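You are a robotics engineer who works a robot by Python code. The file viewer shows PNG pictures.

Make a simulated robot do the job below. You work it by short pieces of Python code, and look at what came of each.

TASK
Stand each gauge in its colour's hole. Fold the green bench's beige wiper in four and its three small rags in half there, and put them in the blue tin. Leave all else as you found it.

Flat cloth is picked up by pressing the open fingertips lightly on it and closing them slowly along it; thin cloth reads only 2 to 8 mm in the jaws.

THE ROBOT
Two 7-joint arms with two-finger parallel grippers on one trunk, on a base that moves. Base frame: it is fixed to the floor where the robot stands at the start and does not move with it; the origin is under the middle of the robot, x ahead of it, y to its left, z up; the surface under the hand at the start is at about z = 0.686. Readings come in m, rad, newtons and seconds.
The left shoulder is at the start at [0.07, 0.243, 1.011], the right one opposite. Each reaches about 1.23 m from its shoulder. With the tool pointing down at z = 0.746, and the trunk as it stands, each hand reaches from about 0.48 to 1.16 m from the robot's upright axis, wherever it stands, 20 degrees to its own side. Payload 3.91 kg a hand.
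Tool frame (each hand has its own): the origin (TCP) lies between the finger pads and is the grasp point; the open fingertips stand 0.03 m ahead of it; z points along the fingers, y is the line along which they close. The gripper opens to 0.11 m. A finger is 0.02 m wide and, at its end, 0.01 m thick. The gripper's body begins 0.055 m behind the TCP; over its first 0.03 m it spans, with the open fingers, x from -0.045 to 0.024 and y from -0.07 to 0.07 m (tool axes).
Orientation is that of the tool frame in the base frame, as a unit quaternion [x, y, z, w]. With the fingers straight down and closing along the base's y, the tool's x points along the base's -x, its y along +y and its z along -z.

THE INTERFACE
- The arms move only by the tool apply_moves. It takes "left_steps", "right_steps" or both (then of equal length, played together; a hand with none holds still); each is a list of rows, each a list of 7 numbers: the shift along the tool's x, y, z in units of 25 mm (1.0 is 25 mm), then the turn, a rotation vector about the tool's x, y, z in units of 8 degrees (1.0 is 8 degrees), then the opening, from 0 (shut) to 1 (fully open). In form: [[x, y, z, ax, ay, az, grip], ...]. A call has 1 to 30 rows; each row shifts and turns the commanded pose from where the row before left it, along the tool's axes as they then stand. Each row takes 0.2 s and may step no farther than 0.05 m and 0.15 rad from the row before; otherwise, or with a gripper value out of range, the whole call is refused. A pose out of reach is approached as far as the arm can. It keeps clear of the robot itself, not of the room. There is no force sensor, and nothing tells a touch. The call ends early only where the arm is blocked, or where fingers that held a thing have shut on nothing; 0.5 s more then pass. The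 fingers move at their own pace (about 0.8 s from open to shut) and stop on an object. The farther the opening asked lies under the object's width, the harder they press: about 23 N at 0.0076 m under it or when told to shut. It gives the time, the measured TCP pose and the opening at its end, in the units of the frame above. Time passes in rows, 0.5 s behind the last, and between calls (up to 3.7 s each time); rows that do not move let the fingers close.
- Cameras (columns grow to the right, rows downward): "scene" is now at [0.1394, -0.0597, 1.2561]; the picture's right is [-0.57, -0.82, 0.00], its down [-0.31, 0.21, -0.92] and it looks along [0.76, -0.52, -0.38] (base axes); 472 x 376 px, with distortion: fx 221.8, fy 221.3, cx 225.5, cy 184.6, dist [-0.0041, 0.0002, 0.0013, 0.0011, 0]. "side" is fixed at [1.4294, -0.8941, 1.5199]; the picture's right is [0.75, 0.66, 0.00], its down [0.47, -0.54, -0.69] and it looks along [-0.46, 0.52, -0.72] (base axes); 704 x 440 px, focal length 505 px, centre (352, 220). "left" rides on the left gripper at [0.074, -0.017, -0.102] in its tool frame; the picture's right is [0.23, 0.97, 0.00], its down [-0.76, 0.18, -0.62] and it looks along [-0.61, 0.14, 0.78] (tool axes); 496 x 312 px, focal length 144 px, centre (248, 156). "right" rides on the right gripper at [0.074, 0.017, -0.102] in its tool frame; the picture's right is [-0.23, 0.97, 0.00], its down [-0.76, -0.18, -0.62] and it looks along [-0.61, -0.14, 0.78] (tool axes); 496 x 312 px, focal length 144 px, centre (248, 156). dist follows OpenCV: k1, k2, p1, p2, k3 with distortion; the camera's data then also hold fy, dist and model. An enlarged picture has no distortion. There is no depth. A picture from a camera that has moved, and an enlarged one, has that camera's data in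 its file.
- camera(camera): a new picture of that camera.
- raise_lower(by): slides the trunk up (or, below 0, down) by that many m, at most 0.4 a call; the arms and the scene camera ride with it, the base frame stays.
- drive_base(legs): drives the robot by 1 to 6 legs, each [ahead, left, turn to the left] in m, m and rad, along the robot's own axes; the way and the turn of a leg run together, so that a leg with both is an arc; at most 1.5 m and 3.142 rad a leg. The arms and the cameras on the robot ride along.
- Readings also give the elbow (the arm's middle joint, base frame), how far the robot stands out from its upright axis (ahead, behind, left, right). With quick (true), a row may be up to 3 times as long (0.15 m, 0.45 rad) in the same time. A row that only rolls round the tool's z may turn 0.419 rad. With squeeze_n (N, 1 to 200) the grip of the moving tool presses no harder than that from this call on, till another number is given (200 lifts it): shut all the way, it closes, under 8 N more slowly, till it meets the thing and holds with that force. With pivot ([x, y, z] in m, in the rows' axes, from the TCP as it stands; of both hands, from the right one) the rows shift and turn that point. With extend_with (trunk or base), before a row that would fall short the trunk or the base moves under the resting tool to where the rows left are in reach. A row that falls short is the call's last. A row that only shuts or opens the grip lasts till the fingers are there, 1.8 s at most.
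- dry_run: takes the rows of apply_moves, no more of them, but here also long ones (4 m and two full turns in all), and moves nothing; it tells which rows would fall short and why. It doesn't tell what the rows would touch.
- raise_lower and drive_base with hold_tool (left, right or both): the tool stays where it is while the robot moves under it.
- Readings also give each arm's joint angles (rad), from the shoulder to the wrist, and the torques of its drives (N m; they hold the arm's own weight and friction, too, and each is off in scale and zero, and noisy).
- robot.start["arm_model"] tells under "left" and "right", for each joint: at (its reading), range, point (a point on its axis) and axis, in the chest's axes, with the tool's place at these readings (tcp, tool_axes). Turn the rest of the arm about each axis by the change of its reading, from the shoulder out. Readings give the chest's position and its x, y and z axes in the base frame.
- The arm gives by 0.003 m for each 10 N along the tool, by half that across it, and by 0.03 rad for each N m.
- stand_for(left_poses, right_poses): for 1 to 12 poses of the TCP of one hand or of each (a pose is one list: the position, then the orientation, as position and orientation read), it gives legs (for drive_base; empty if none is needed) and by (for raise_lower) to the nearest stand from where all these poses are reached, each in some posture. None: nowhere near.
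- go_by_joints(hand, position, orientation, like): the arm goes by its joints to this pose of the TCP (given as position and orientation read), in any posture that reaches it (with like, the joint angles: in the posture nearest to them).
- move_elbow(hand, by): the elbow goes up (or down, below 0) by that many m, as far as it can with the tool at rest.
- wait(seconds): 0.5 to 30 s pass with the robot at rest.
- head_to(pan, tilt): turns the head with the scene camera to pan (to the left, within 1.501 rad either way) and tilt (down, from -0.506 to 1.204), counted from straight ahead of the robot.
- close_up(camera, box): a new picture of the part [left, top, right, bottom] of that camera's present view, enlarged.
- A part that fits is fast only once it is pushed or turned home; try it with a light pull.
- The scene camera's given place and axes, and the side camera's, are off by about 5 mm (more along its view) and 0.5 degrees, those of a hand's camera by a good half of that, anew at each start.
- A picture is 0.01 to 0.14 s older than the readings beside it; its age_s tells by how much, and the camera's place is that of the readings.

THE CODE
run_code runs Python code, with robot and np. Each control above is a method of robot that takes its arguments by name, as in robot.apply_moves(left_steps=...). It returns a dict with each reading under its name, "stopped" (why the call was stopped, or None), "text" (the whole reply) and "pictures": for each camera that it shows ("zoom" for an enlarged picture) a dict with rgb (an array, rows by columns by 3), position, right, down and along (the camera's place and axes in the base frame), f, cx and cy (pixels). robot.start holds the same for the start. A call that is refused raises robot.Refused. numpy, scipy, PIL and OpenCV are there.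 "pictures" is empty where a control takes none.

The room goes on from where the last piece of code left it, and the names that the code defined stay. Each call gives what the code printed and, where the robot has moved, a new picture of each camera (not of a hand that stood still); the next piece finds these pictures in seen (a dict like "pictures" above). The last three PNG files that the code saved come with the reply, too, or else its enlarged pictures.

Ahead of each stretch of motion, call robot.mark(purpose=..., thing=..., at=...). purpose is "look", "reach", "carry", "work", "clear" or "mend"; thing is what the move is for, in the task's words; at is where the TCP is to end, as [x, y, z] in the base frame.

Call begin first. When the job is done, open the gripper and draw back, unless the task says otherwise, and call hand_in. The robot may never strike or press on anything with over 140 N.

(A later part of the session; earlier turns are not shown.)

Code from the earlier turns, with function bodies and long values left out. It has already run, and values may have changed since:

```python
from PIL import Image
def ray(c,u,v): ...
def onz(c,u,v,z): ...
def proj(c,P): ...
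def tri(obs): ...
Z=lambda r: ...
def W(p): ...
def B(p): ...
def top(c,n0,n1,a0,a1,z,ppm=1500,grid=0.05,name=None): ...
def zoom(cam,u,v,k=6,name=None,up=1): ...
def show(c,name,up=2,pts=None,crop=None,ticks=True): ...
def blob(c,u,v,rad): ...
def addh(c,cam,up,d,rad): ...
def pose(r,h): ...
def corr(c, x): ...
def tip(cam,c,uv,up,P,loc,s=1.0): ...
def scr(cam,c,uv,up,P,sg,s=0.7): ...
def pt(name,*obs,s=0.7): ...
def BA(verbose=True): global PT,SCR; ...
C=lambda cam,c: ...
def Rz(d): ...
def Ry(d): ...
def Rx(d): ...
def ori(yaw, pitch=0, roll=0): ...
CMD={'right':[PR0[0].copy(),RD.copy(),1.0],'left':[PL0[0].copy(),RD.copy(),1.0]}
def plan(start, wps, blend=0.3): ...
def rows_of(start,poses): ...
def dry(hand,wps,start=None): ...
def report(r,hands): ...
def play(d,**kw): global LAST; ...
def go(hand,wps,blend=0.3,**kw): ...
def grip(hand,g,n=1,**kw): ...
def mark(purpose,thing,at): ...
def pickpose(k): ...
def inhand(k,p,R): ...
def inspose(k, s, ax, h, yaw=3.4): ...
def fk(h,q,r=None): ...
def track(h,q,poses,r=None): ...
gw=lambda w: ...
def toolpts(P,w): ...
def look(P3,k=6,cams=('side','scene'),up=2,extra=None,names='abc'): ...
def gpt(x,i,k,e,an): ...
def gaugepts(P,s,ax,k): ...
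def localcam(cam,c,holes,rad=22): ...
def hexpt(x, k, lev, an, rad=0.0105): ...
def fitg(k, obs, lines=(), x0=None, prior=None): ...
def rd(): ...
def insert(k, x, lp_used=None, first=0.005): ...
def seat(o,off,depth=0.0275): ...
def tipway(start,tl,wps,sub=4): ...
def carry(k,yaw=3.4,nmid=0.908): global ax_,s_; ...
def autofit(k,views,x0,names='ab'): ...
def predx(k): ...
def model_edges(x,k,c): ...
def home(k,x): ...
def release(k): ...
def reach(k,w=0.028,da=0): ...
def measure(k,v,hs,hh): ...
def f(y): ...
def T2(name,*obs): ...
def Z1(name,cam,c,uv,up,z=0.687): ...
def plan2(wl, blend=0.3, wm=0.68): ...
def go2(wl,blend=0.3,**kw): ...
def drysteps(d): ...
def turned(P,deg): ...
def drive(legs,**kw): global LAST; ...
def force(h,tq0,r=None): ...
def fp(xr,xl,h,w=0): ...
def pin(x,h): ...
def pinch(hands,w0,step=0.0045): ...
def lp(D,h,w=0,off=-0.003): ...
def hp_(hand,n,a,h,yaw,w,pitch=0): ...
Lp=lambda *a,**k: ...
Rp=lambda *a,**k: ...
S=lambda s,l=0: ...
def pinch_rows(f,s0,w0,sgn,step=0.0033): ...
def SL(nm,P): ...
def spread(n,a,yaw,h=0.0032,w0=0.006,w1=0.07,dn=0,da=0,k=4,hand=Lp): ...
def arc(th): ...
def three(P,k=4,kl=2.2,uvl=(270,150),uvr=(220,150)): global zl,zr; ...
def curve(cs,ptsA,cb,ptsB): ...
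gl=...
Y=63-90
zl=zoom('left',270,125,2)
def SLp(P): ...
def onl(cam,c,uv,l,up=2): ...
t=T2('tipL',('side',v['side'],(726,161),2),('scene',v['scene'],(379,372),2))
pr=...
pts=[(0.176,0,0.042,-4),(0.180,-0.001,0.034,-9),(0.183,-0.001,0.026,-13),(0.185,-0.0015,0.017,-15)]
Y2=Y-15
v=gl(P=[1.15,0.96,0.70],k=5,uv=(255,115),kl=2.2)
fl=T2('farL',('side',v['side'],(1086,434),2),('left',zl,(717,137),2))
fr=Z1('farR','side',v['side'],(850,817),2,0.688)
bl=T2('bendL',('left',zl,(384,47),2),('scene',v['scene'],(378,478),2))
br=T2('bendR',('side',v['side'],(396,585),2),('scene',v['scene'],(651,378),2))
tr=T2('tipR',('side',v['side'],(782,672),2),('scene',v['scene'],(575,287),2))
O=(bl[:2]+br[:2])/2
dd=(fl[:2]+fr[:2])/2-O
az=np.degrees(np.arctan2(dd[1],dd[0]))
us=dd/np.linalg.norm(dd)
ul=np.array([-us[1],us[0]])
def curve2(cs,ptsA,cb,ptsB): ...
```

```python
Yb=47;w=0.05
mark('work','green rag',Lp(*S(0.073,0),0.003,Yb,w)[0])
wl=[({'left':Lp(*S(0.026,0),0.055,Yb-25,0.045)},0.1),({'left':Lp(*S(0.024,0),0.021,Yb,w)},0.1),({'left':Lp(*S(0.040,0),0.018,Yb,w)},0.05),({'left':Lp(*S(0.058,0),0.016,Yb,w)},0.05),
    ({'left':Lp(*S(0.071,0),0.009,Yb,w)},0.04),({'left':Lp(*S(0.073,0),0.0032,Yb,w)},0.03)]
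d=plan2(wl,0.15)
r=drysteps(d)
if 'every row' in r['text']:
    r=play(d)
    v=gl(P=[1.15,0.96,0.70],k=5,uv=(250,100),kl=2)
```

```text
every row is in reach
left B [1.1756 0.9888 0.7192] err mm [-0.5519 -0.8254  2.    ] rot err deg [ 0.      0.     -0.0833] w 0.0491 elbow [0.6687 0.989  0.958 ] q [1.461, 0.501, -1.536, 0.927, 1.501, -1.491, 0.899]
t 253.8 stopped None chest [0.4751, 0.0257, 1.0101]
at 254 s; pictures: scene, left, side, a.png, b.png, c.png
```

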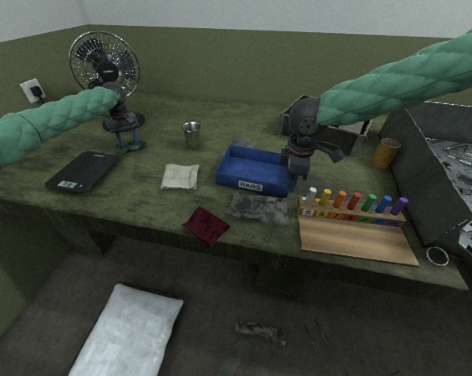

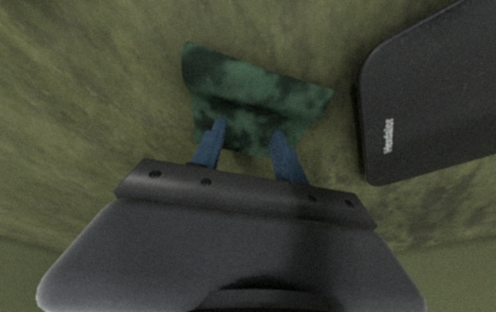

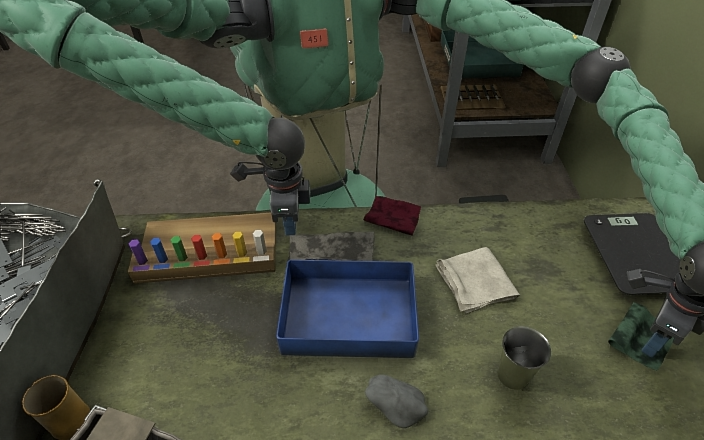

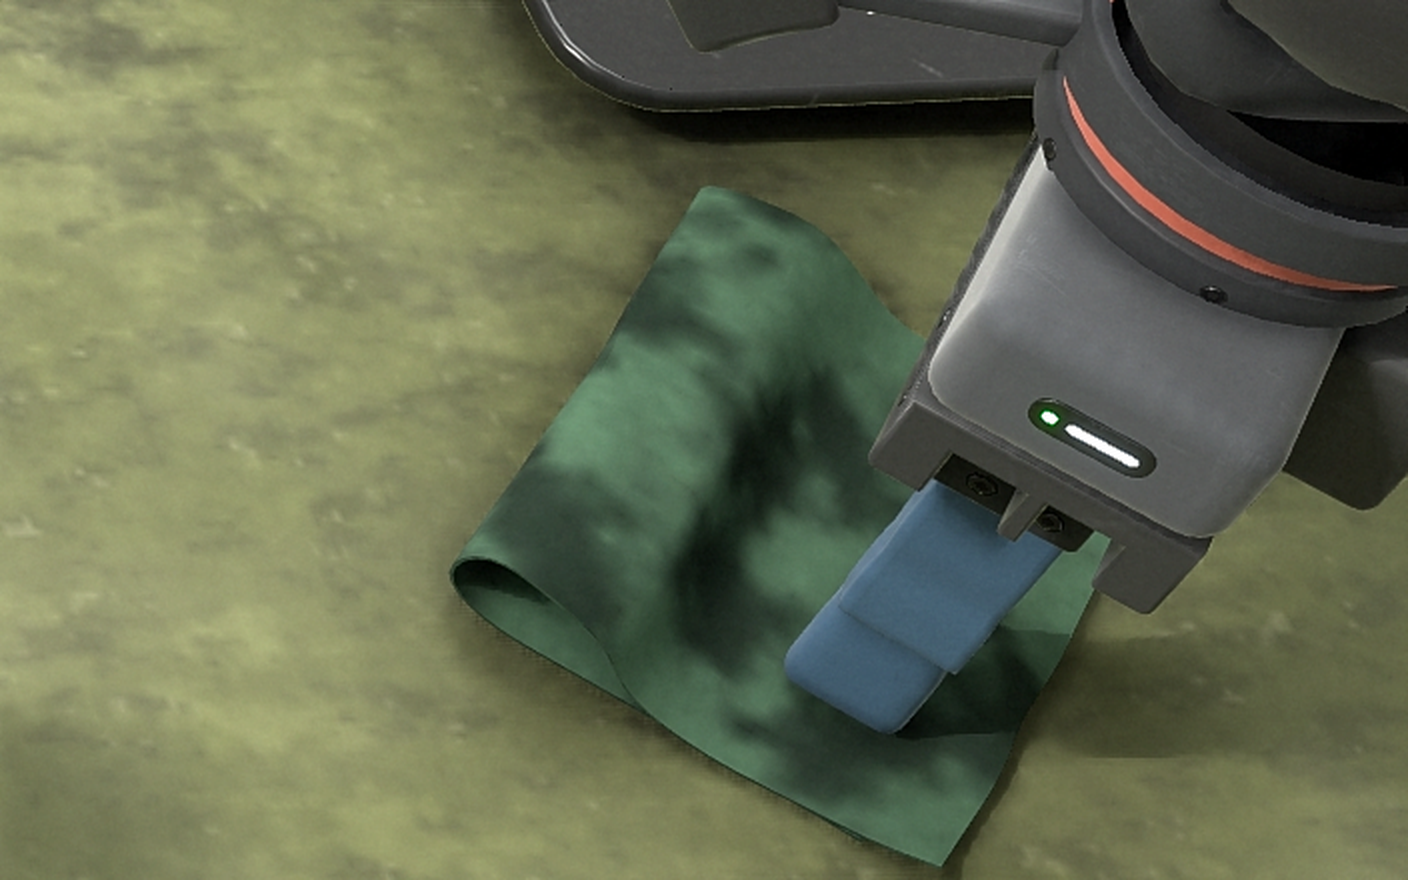

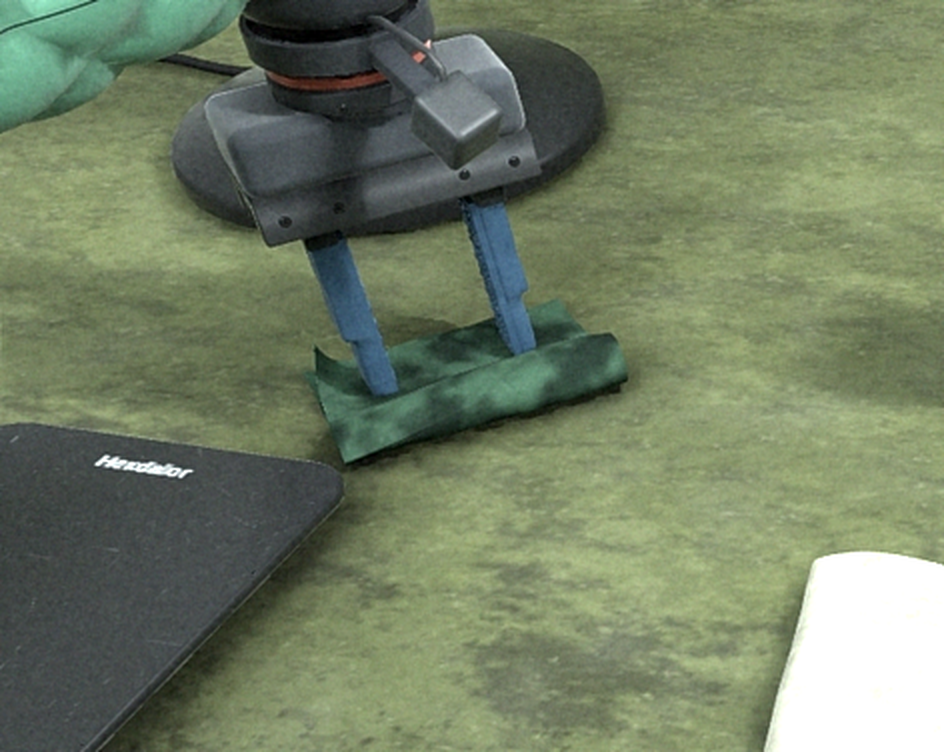

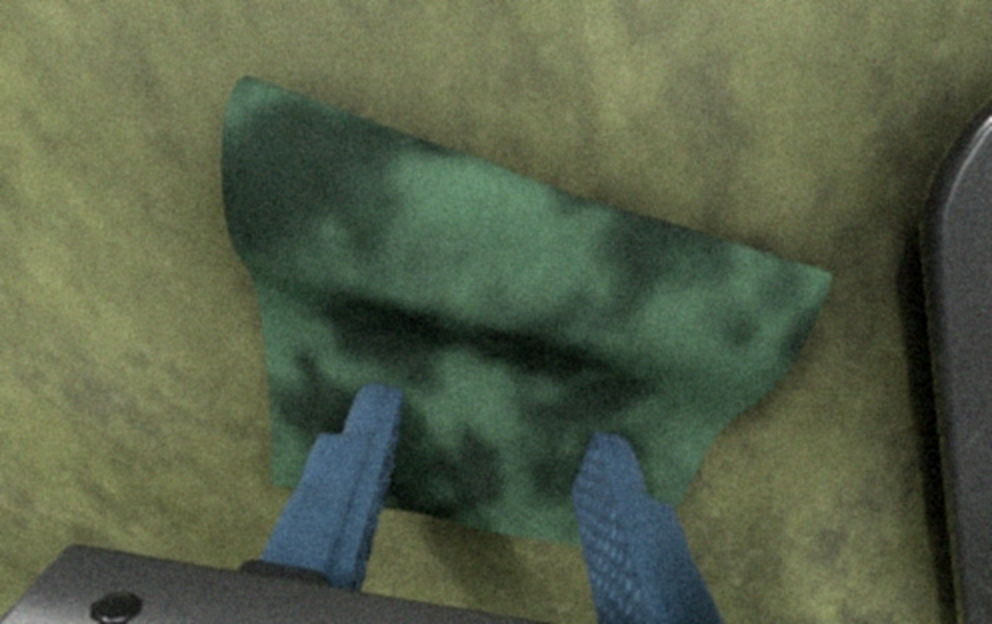

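```python
bl=T2('bendL',('left',zl,(831,274),2),('scene',v['scene'],(345,462),2))
br=T2('bendR',('side',v['side'],(451,577),2),('scene',v['scene'],(626,372),2))
fr=T2('farR',('side',v['side'],(941,866),2),('left',zl,(273,484),2))
fl=Z1('farL','scene',v['scene'],(304,375),2,0.688)
print([onl('side',v['side'],uv,-0.06) for uv in [(941,866),(640,708),(500,628),(451,577),(475,557),(530,580),(600,640)]])
vt=look(W([1.09,0.425,0.70]),k=3.2)
```

```text
bendL [1.091  0.9862 0.6932] 0.8
bendR [1.1747 0.901  0.696 ] 0.4
farR [1.232  0.9698 0.6883] 0.2
farL [1.1526 1.0455 0.688 ]
[array([0.0908, 0.0069]), array([0.0385, 0.0081]), array([0.0128, 0.0103]), array([0.0015, 0.0171]), array([0.0028, 0.0254]), array([0.0122, 0.0266]), array([0.0269, 0.0203])]
at 254 s; pictures: a.png, b.png
```

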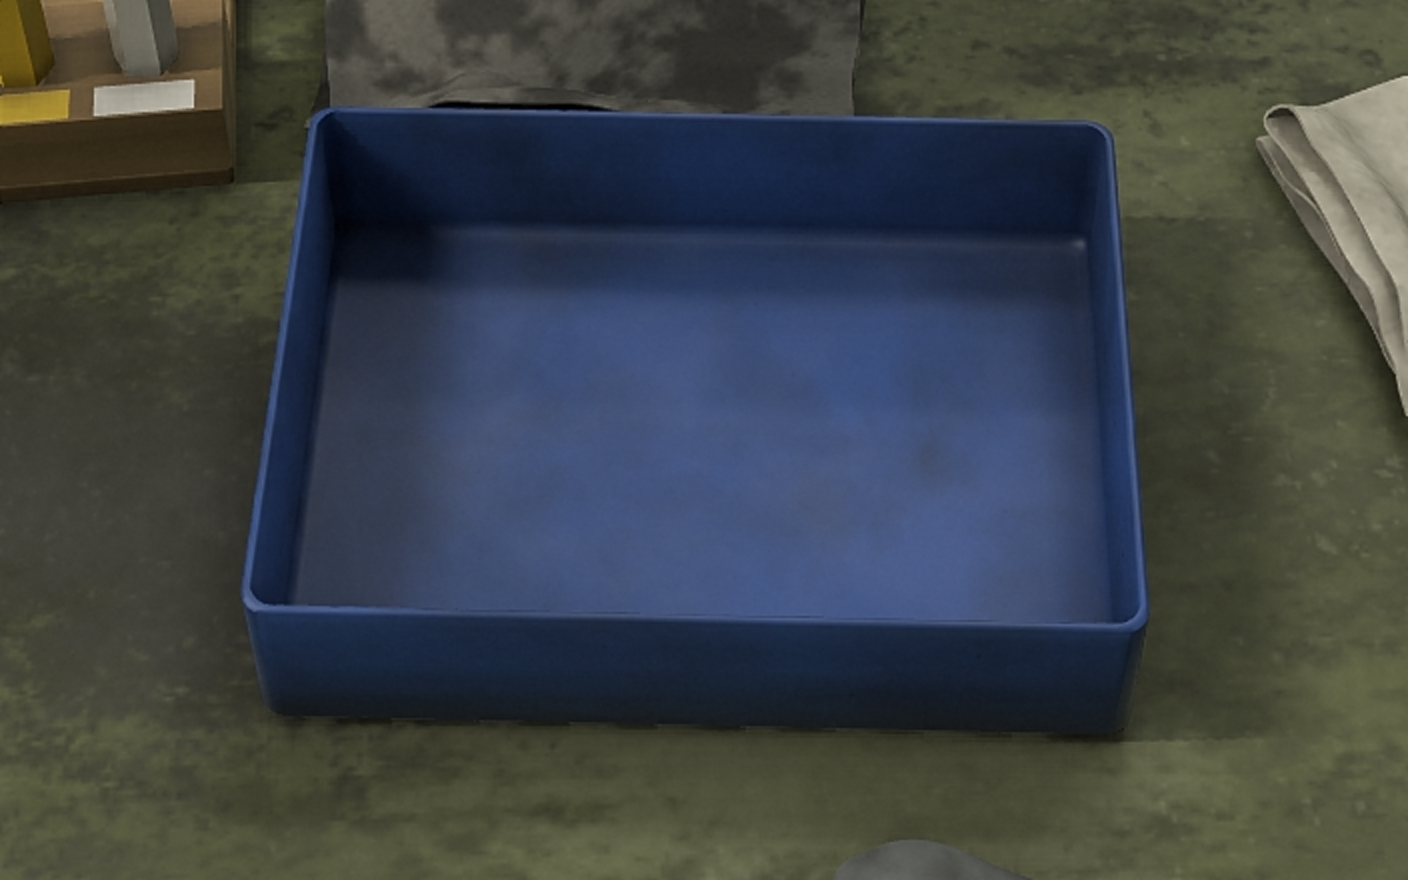

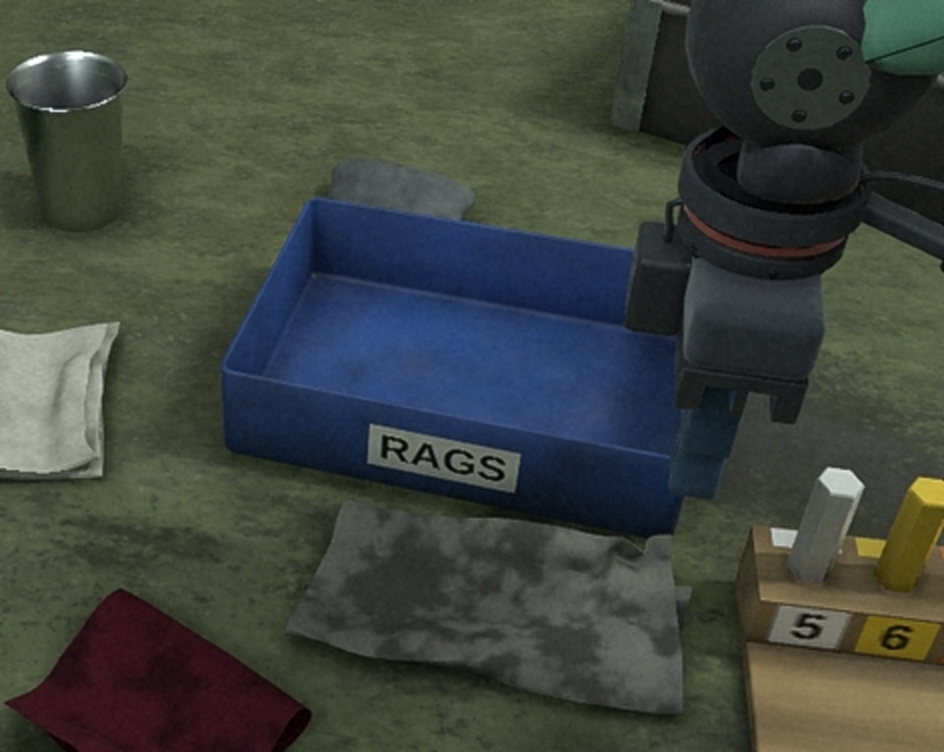

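```python
ims=[top(C('side',vt['side']),0.96,1.22,0.26,0.58,0.746,2200,0.05),top(C('side',vt['side']),0.96,1.22,0.26,0.58,0.689,2200,0.05)]
Image.fromarray(np.clip(np.hstack(ims)*1.6,0,255).astype(np.uint8)).save('c.png')
for uv in [(335,113),(1090,126),(1108,140),(1135,612),(1120,624),(268,603),(252,590),(325,125)]: Z1('rim in','side',vt['side'],uv,2,0.746)
for uv in [(345,222),(1083,238),(1108,600),(297,590)]: Z1('floor','side',vt['side'],uv,2,0.689)
for uv in [(315,272),(620,324),(272,360)]: Z1('floor sc','scene',vt['scene'],uv,2,0.689)
```

```text
rim in [0.9948 0.3136 0.746 ]
rim in [1.0111 0.5479 0.746 ]
rim in [1.0169 0.5528 0.746 ]
rim in [1.1818 0.5386 0.746 ]
rim in [1.1853 0.534  0.746 ]
rim in [1.1678 0.3014 0.746 ]
rim in [1.1635 0.2968 0.746 ]
rim in [0.9995 0.3106 0.746 ]
floor [0.9935 0.3119 0.689 ]
floor [1.0113 0.5504 0.689 ]
floor [1.1439 0.5411 0.689 ]
floor [1.1293 0.3023 0.689 ]
floor sc [1.1862 0.5378 0.689 ]
floor sc [1.1739 0.3426 0.689 ]
floor sc [1.0916 0.5448 0.689 ]
at 254 s; pictures: c.png
```

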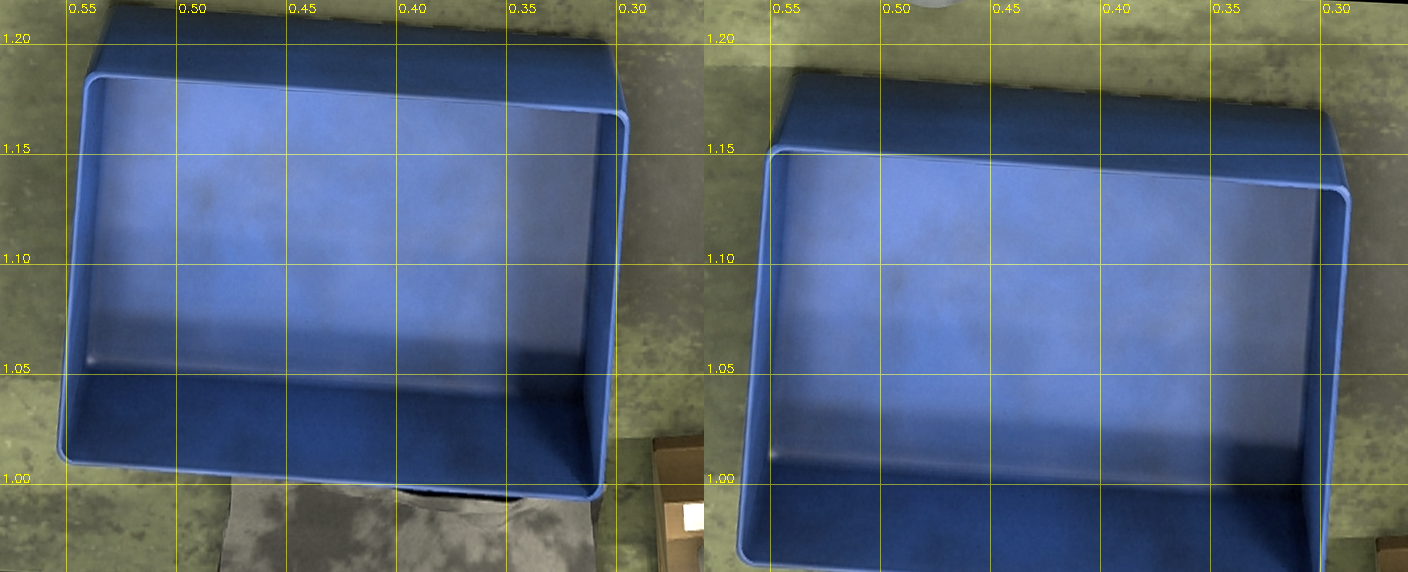

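```python
TC=np.array([1.090,0.4247]);tn=np.array([np.cos(np.radians(-4)),np.sin(np.radians(-4))]);ta=np.array([-tn[1],tn[0]])
Tp=lambda x,y:tuple(TC+tn*x+ta*y)
def TL(P): q=np.array(P[:2])-TC;return np.round([q@tn,q@ta],4)
S_old=S(0.073,0)
def frame(o,a_):
    global O,az,us,ul
    O=np.array(o,float);az=a_;us=np.array([np.cos(np.radians(az)),np.sin(np.radians(az))]);ul=np.array([-us[1],us[0]])
frame((1.133,0.9436),45.3)
Y=az-90;w0=0.038;s0=0.028-w0/2
wl=[({'left':Lp(*S_old,0.03,Yb,0.05),'right':Rp(0.94,0.31,0.115,90,0.01)},0.08),
    ({'left':Lp(*S(0.04),0.055,Yb-45,0.044),'right':Rp(0.905,0.21,0.13,75,0.04)},0.15),
    ({'left':Lp(*S(s0),0.034,Y,w0),'right':Rp(0.89,0.11,0.13,58,0.07)},0.15)]
d=plan2(wl,0.3)
r=drysteps(d)
if 'every row' in r['text']:
    mark('reach','green rag',Lp(*S(s0),0.001,Y,w0)[0])
    r=play(d)
    v=gl(P=[1.15,0.96,0.70],k=5,uv=(262,115),kl=2.2)
```

```text
every row is in reach
left B [1.1384 0.9501 0.7469] err mm [-0.9621  0.0723 -1.1   ] rot err deg [-0.0039  0.3438  0.2138] w 0.0391 elbow [0.6371 1.0196 0.973 ] q [1.494, 0.583, -1.557, 1.147, 1.522, -1.515, -0.559]
right B [0.8876 0.1091 0.8461] err mm [-2.4399 -0.9431  0.3   ] rot err deg [-0.271   0.2117  0.174 ] w 0.0697 elbow [ 0.6687 -0.3441  1.004 ] q [-0.18, 1.553, 0.271, 2.433, 1.623, -1.644, 0.192]
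t 257.1 stopped None chest [0.4734, 0.0256, 1.0086]
at 257 s; pictures: scene, right, left, side, a.png, b.png, c.png
```

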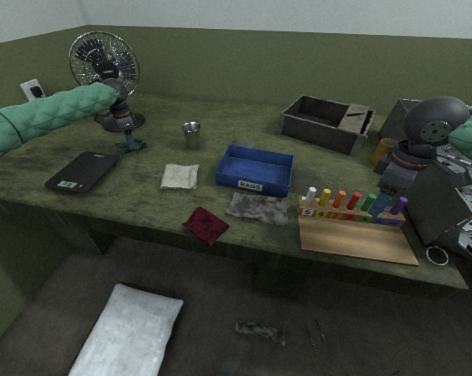

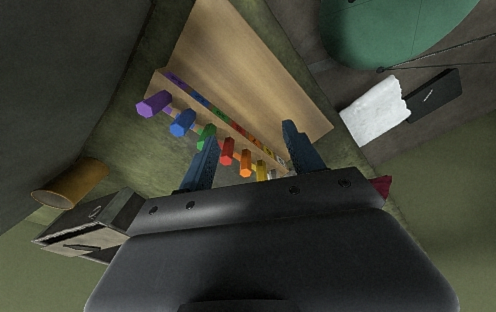

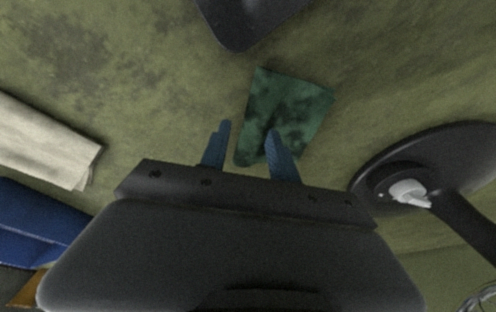

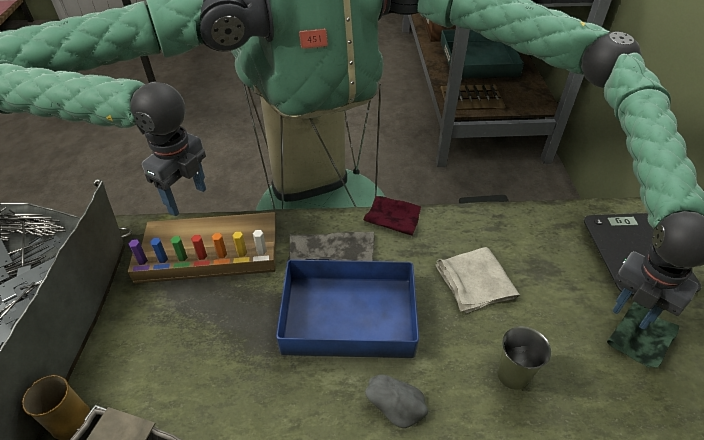

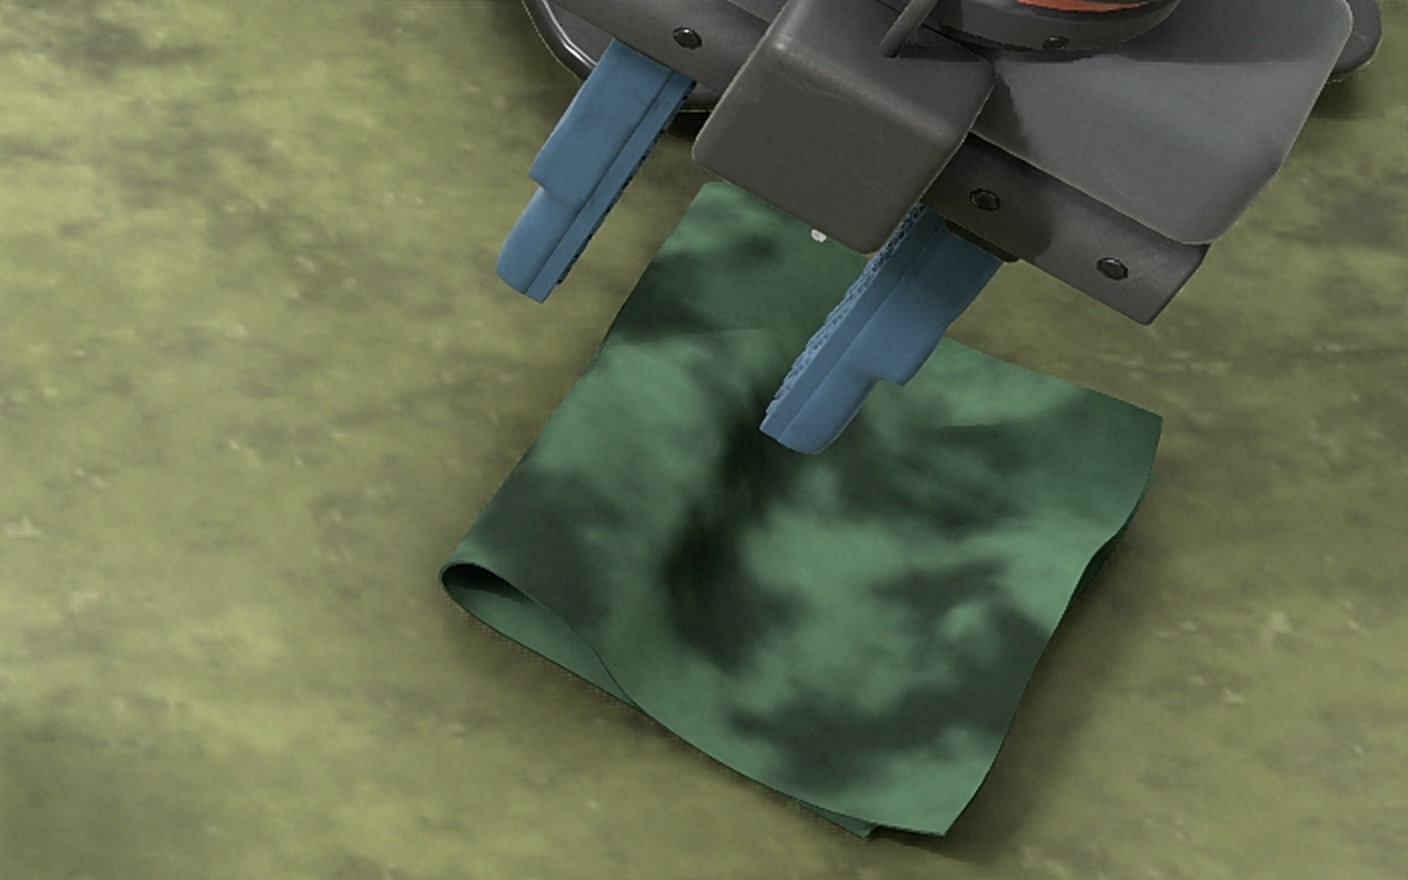

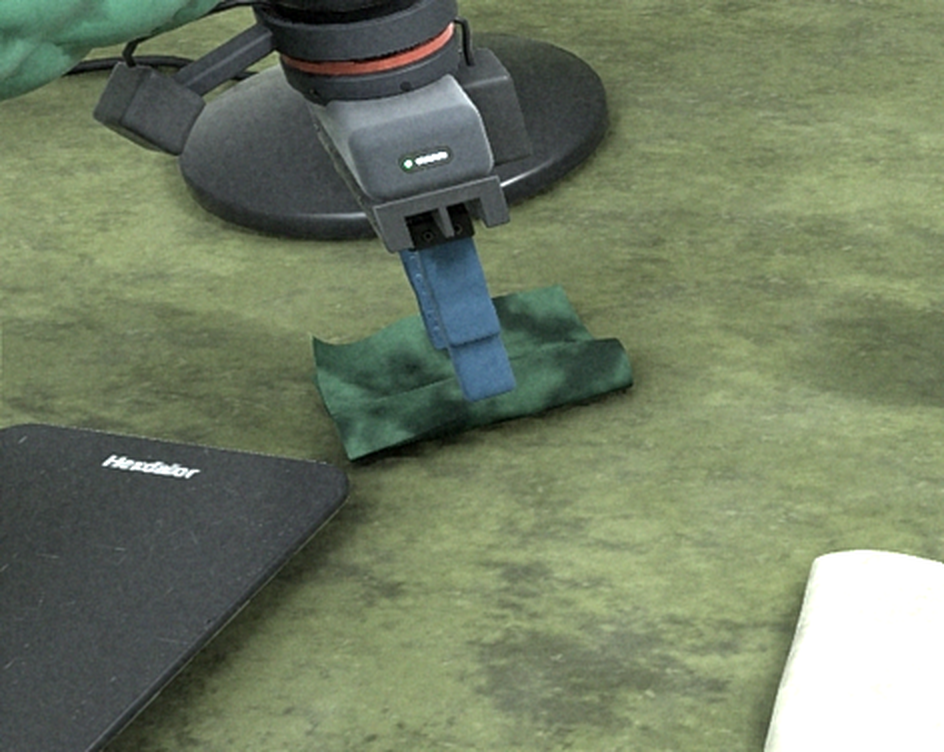

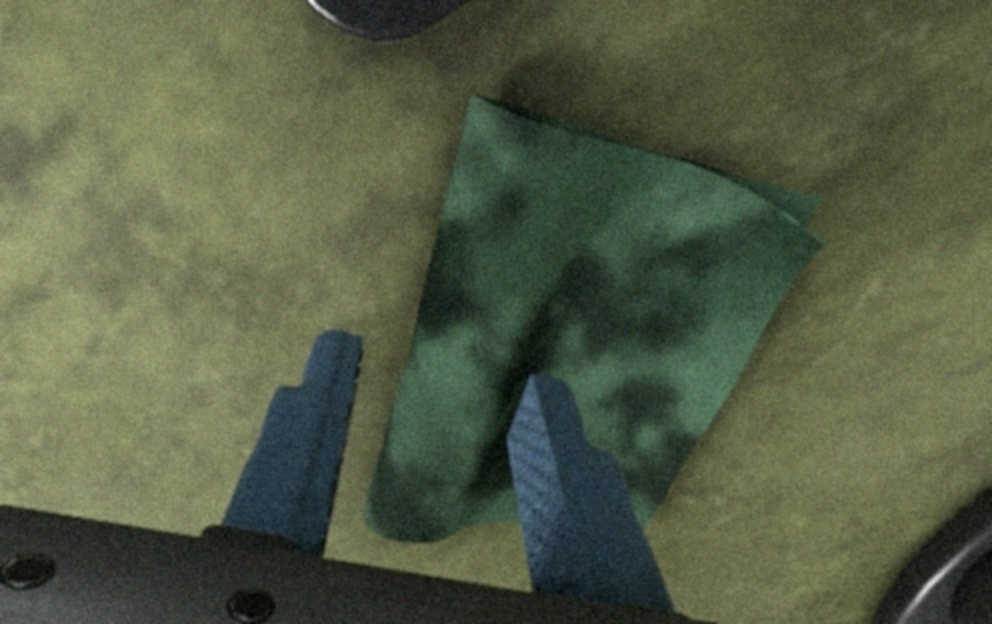

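```python
hL=0.0012
d=plan2([({'left':Lp(*S(s0),0.012,Y,w0)},0.07),({'left':Lp(*S(s0),hL,Y,w0)},0.03)],0.2)
d['left']+=[Lp(*S(s0),hL-0.0001,Y,w0)]
d['left']+=pinch_rows(lambda s,w:Lp(*S(s),hL,Y,w),s0,w0,1)
d['left']+=[d['left'][-1]]
r=play(d)
v=gl(P=[1.15,0.96,0.70],k=5,uv=(262,115),kl=2.2)
```

```text
left B [1.152  0.9607 0.719 ] err mm [ 0.1577 -1.9108  3.8   ] rot err deg [ 0.1158 -0.1132 -0.1908] w 0.0047 elbow [0.6486 1.0085 0.962 ] q [1.468, 0.552, -1.569, 1.068, 1.515, -1.473, -0.613]
t 261.1 stopped None chest [0.4722, 0.0254, 1.0104]
at 261 s; pictures: scene, left, side, a.png, b.png, c.png
```

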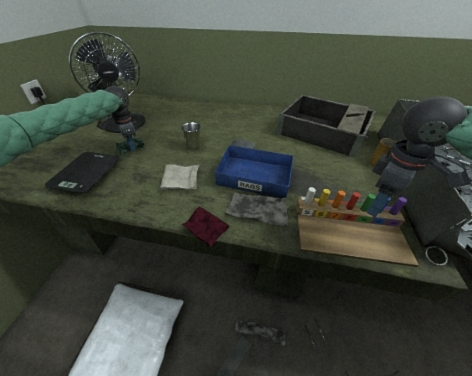

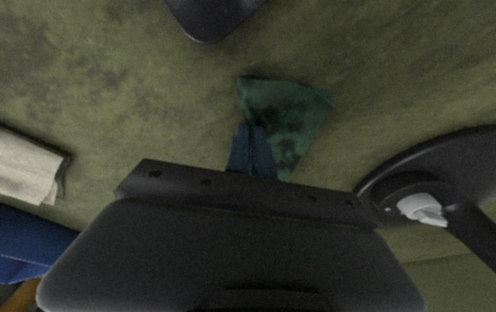

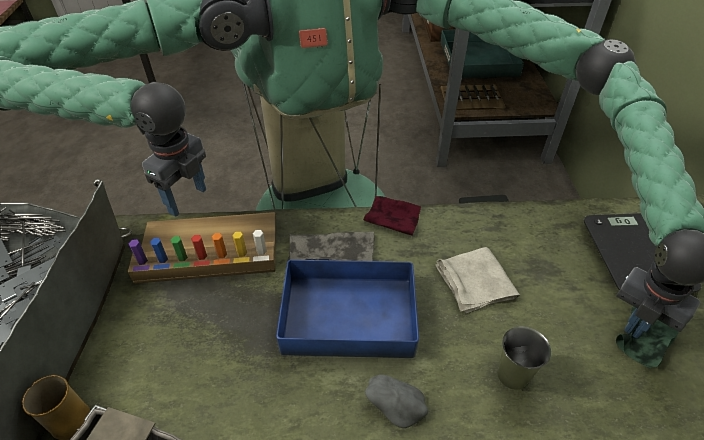

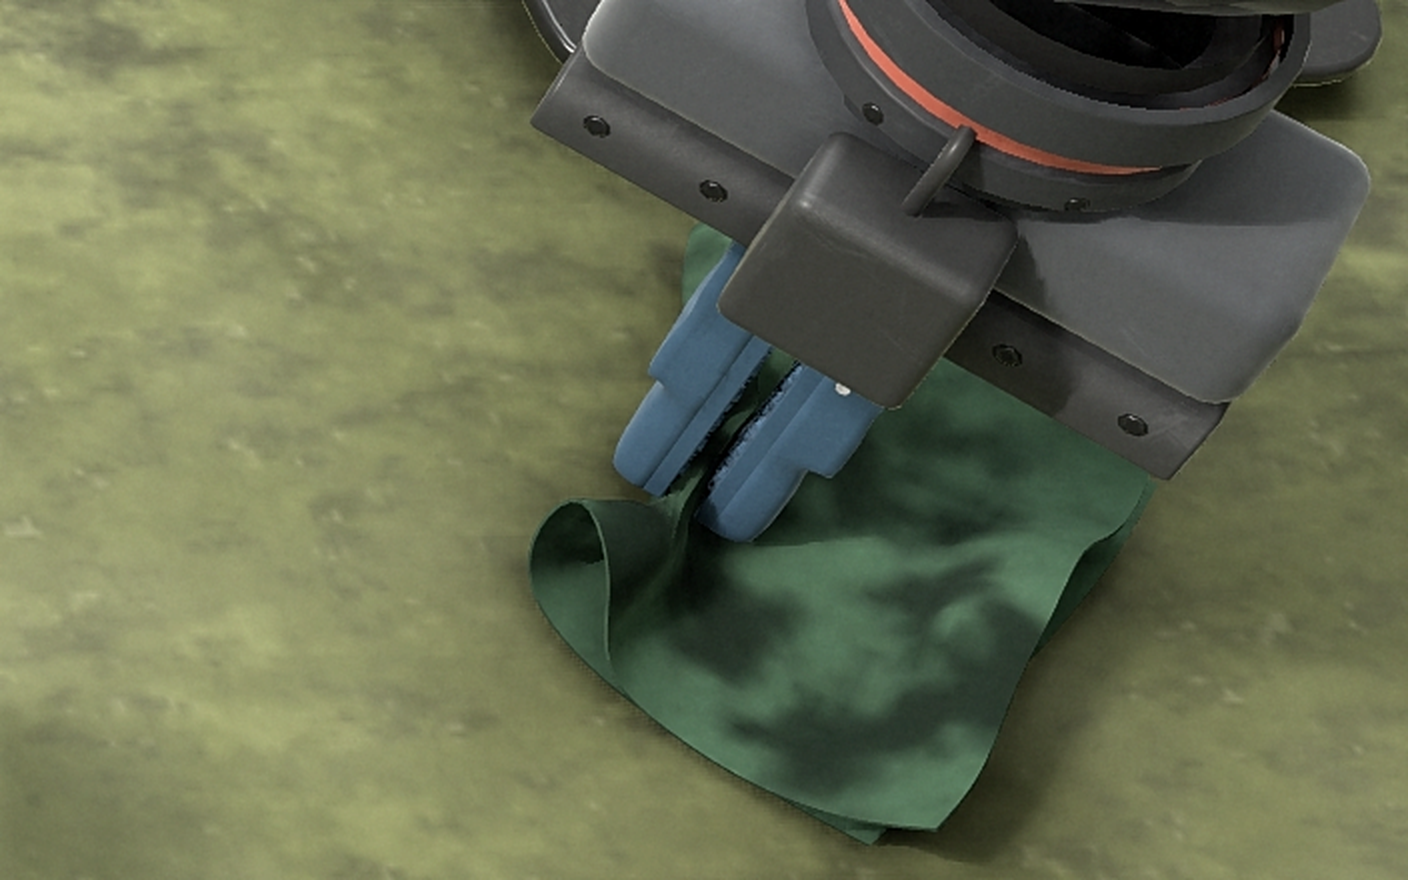

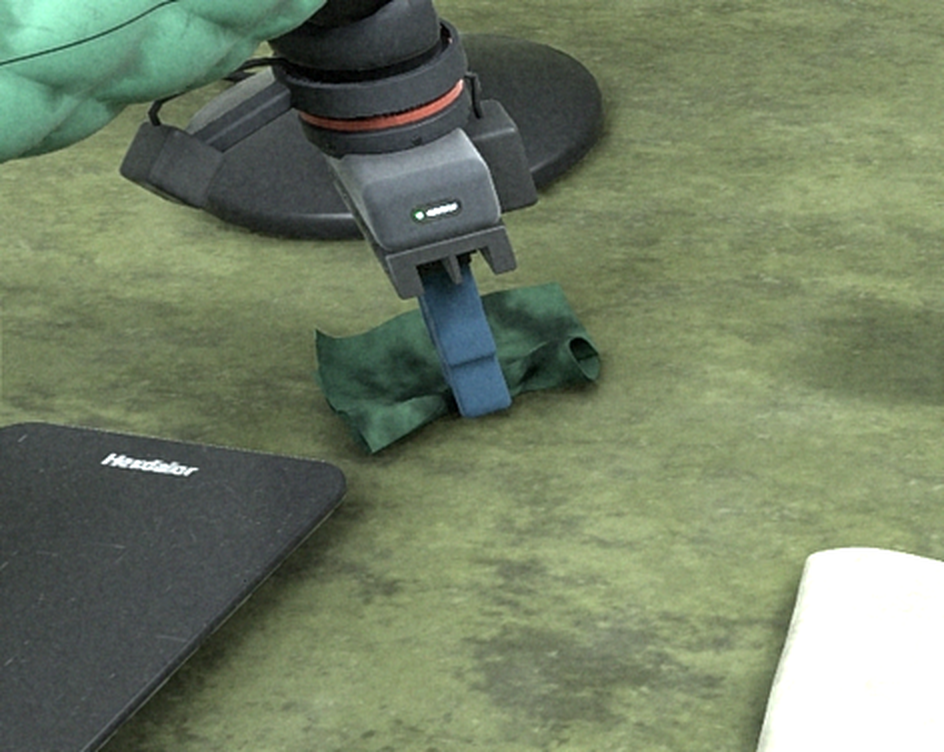

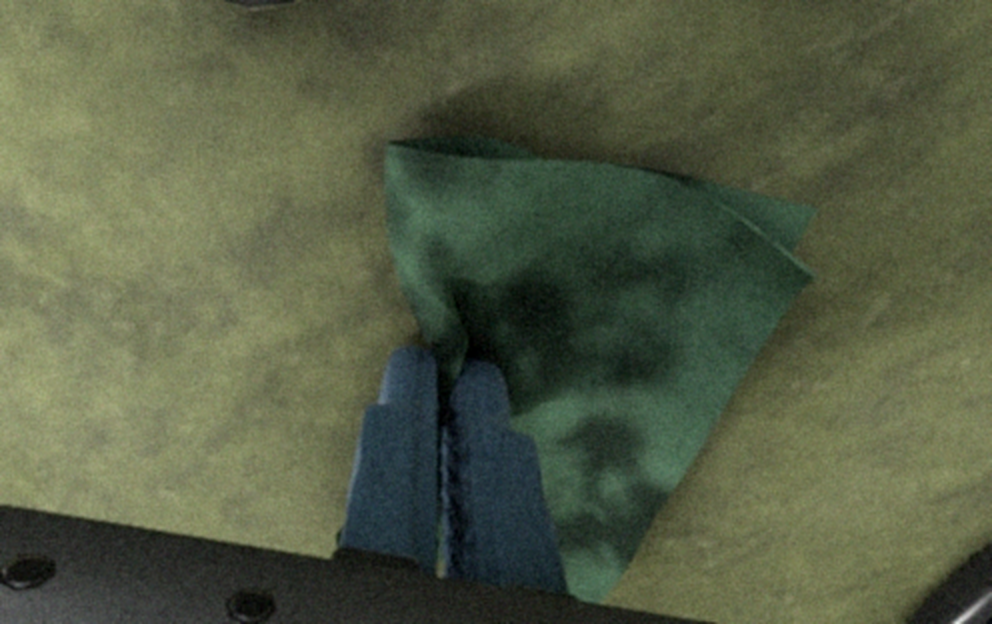

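```python
sp=s0+(w0-0.0025)/2
mark('carry','green rag',Lp(*Tp(0.018,-0.055),0.006,-94,0)[0])
wl=[({'left':Lp(*S(sp),0.02,Y,0)},0.06),({'left':Lp(*S(sp),0.085,Y,0)},0.12),({'left':Lp(1.09,0.78,0.135,-62,0)},0.2),({'left':Lp(1.09,0.55,0.14,-85,0)},0.2),({'left':Lp(*Tp(0.025,-0.05),0.135,-94,0)},0.16)]
d=plan2(wl,0.4)
r=drysteps(d)
if 'every row' in r['text']:
    r=play(d)
    v=gl(P=[1.13,0.38,0.77],k=3.5,uv=(262,135),kl=2)
```

```text
every row is in reach
left B [1.1115 0.3724 0.8489] err mm [ 0.0124 -0.6357 -0.1   ] rot err deg [-0.2559 -0.0115 -0.0142] w 0.0023 elbow [0.8019 0.7743 1.025 ] q [1.595, 0.031, -1.534, 1.379, 1.583, -1.604, -0.641]
t 266.0 stopped None chest [0.472, 0.023, 1.01]
at 267 s; pictures: scene, left, side, a.png, b.png, c.png
```

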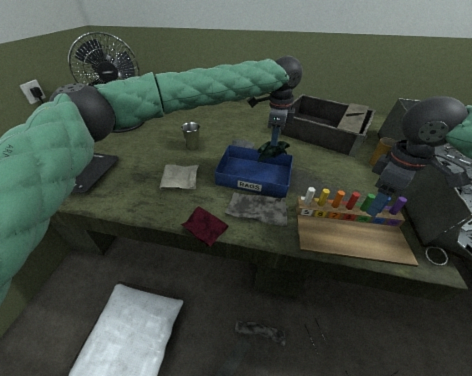

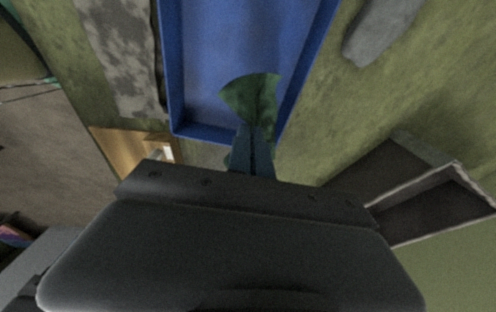

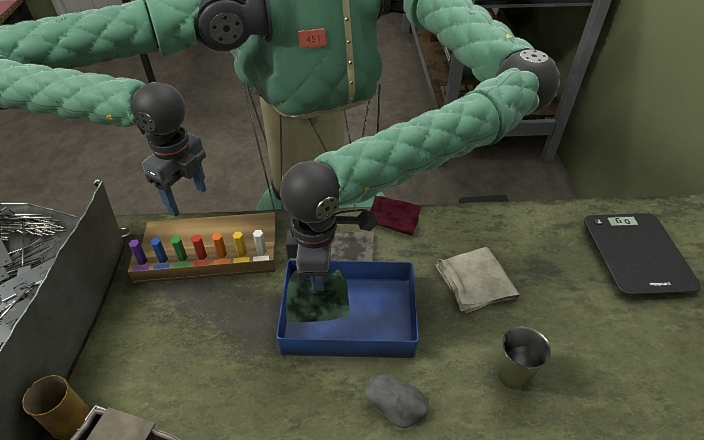

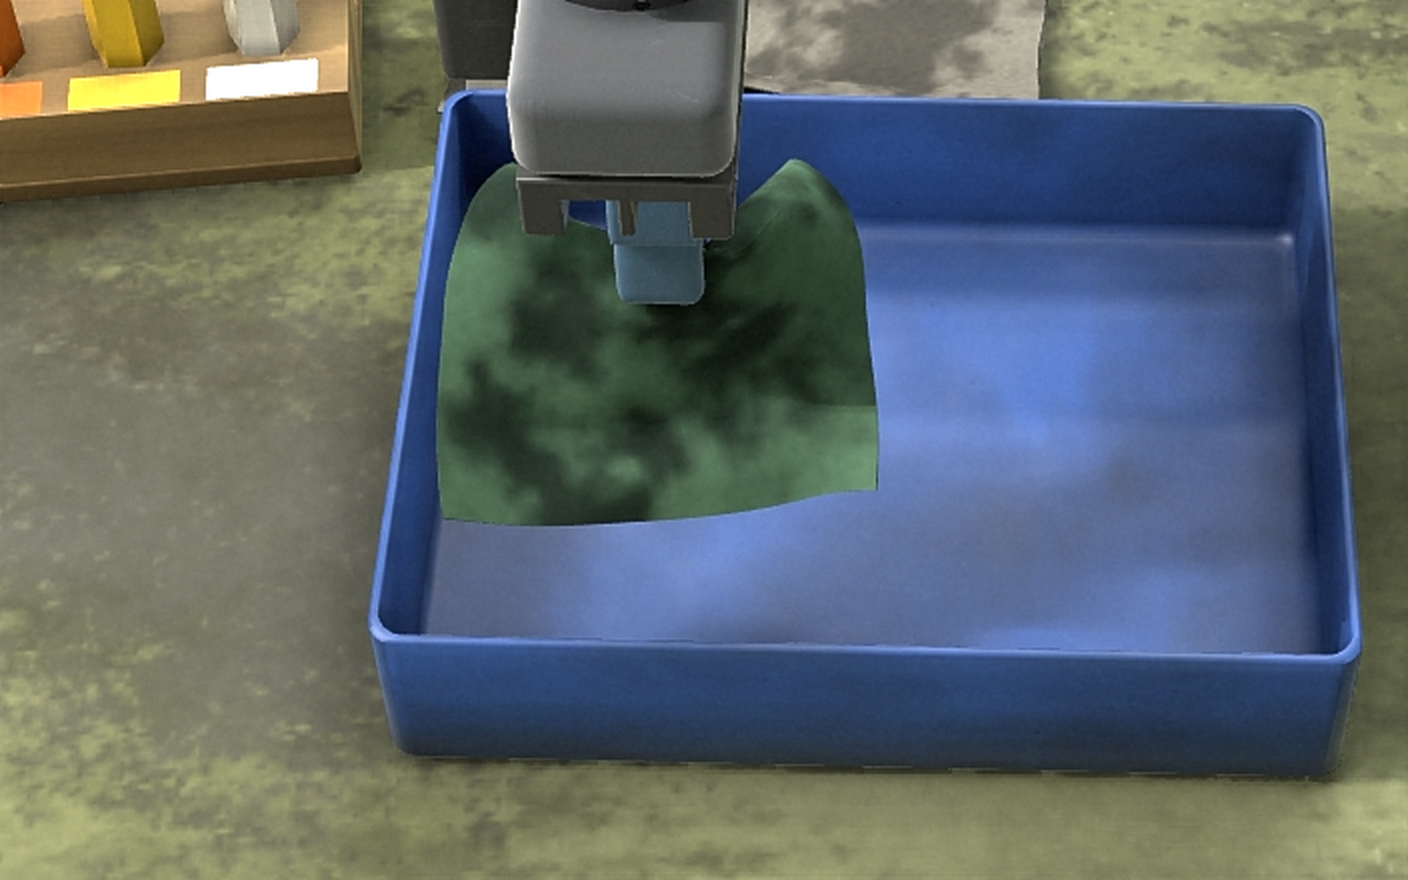

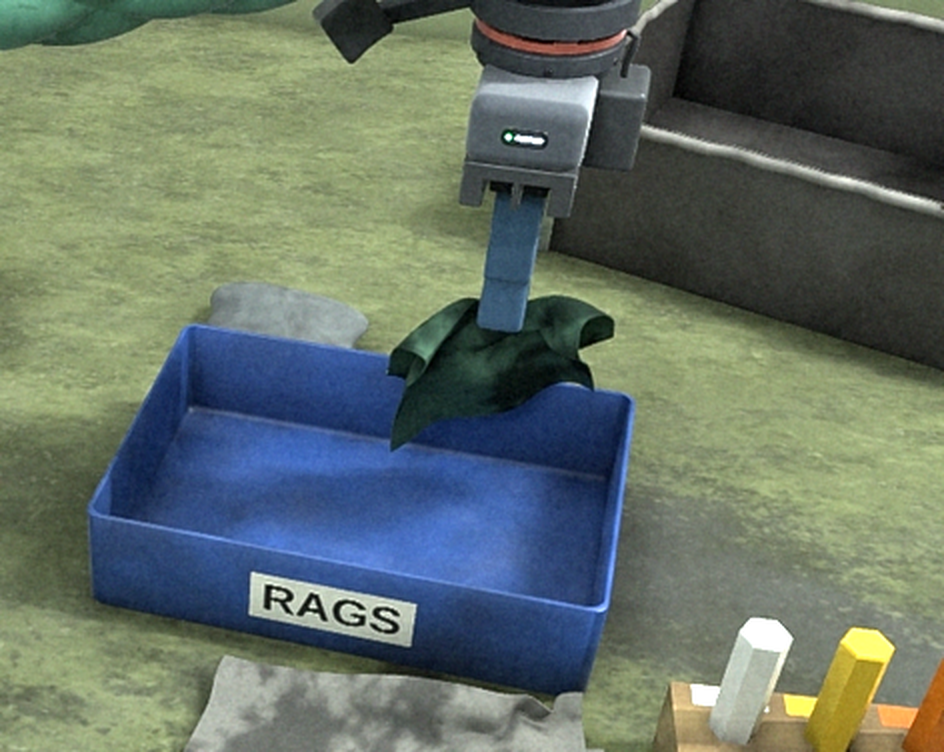

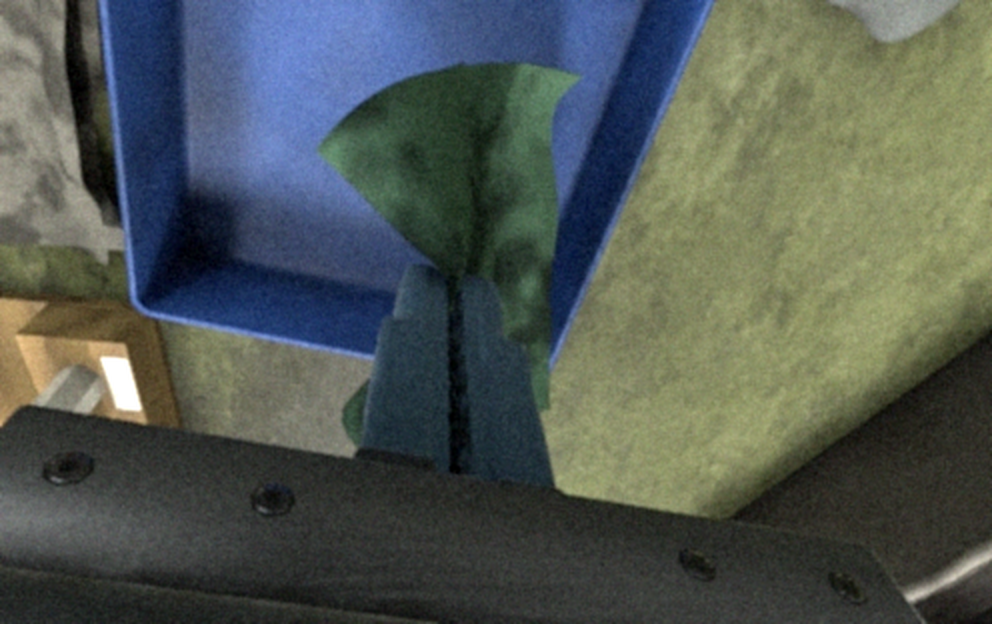

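```python
def rel(P): return TL(P)-TL(B(CMD['left'][0])),round(P[2]-(B(CMD['left'][0])[2]-0.028),4)
print(rel(T2('topL',('side',v['side'],(878,489),2),('left',zl,(580,77),2))))
print(rel(T2('topR',('side',v['side'],(441,518),2),('left',zl,(549,407),2))))
print(rel(T2('lowL',('scene',v['scene'],(392,450),2),('left',zl,(463,64),2))))
print(rel(T2('creaseL',('side',v['side'],(795,159),2),('left',zl,(319,150),2))))
print(rel(T2('creaseR',('scene',v['scene'],(612,325),2),('left',zl,(343,415),2))))
c=C('scene',v['scene'])
for nm,uv in [('lowL',(392,450)),('lowR',(594,390)),('lowM',(505,410))]:
    print(nm,[(z,TL(B(onz(c,uv[0]/2,uv[1]/2,z)))-TL(B(CMD['left'][0]))) for z in (0.75,0.76,0.77,0.78)])
zr=zoom('right',300,150,3,'a.png',2)
```

```text
topL [1.1434 0.4229 0.7644] 0.1
(array([0.0284, 0.0519]), np.float64(-0.0566))
topR [1.1609 0.3165 0.7848] 1.1
(array([ 0.0532, -0.053 ]), np.float64(-0.0362))
lowL [1.1114 0.416  0.7309] 0.3
(array([-0.003 ,  0.0428]), np.float64(-0.0901))
creaseL [1.0774 0.4054 0.8154] 0.6
(array([-0.0362,  0.0299]), np.float64(-0.0056))
creaseR [1.0903 0.3282 0.8267] 7.8
(array([-0.018 , -0.0462]), np.float64(0.0057))
lowL [(0.75, array([-0.0289,  0.0403])), (0.76, array([-0.0424,  0.0389])), (0.77, array([-0.0559,  0.0375])), (0.78, array([-0.0694,  0.036 ]))]
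lowR [(0.75, array([ 0.0535, -0.0526])), (0.76, array([ 0.0382, -0.0521])), (0.77, array([ 0.023 , -0.0515])), (0.78, array([ 0.0077, -0.051 ]))]
lowM [(0.75, array([ 0.0219, -0.0098])), (0.76, array([ 0.0073, -0.0102])), (0.77, array([-0.0072, -0.0106])), (0.78, array([-0.0218, -0.0109]))]
at 267 s; pictures: a.png
```

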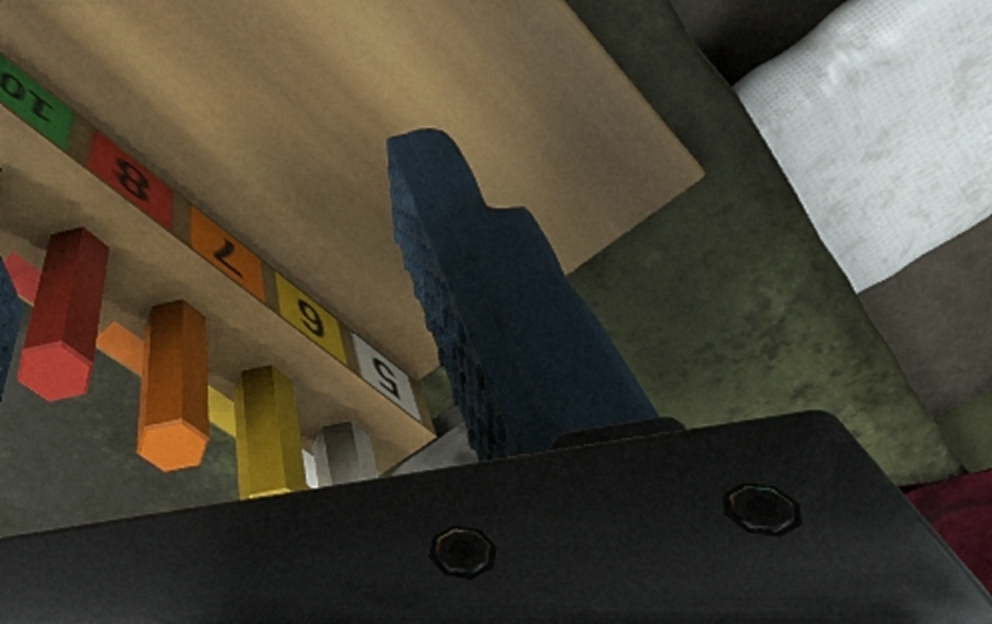

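```python
yT=-0.052
pts=[(0.027,0.118),(0.028,0.100),(0.021,0.089),(0.008,0.080),(-0.006,0.070),(-0.019,0.059),(-0.030,0.046),(-0.038,0.033)]
r=play({'left':[Lp(*Tp(x,yT),h,-94,0) for x,h in pts]})
v=gl(P=[1.07,0.38,0.70],k=4.5,uv=(262,125),kl=2)
```

```text
left B [1.0482 0.3749 0.7466] err mm [-0.269  -0.6035 -0.4   ] rot err deg [-0.1047  0.0466  0.1327] w 0.0023 elbow [0.7879 0.8087 0.968 ] q [1.494, 0.099, -1.606, 1.56, 1.489, -1.52, -0.524]
t 268.6 stopped None chest [0.4717, 0.023, 1.0094]
at 269 s; pictures: scene, left, side, a.png, b.png, c.png
```

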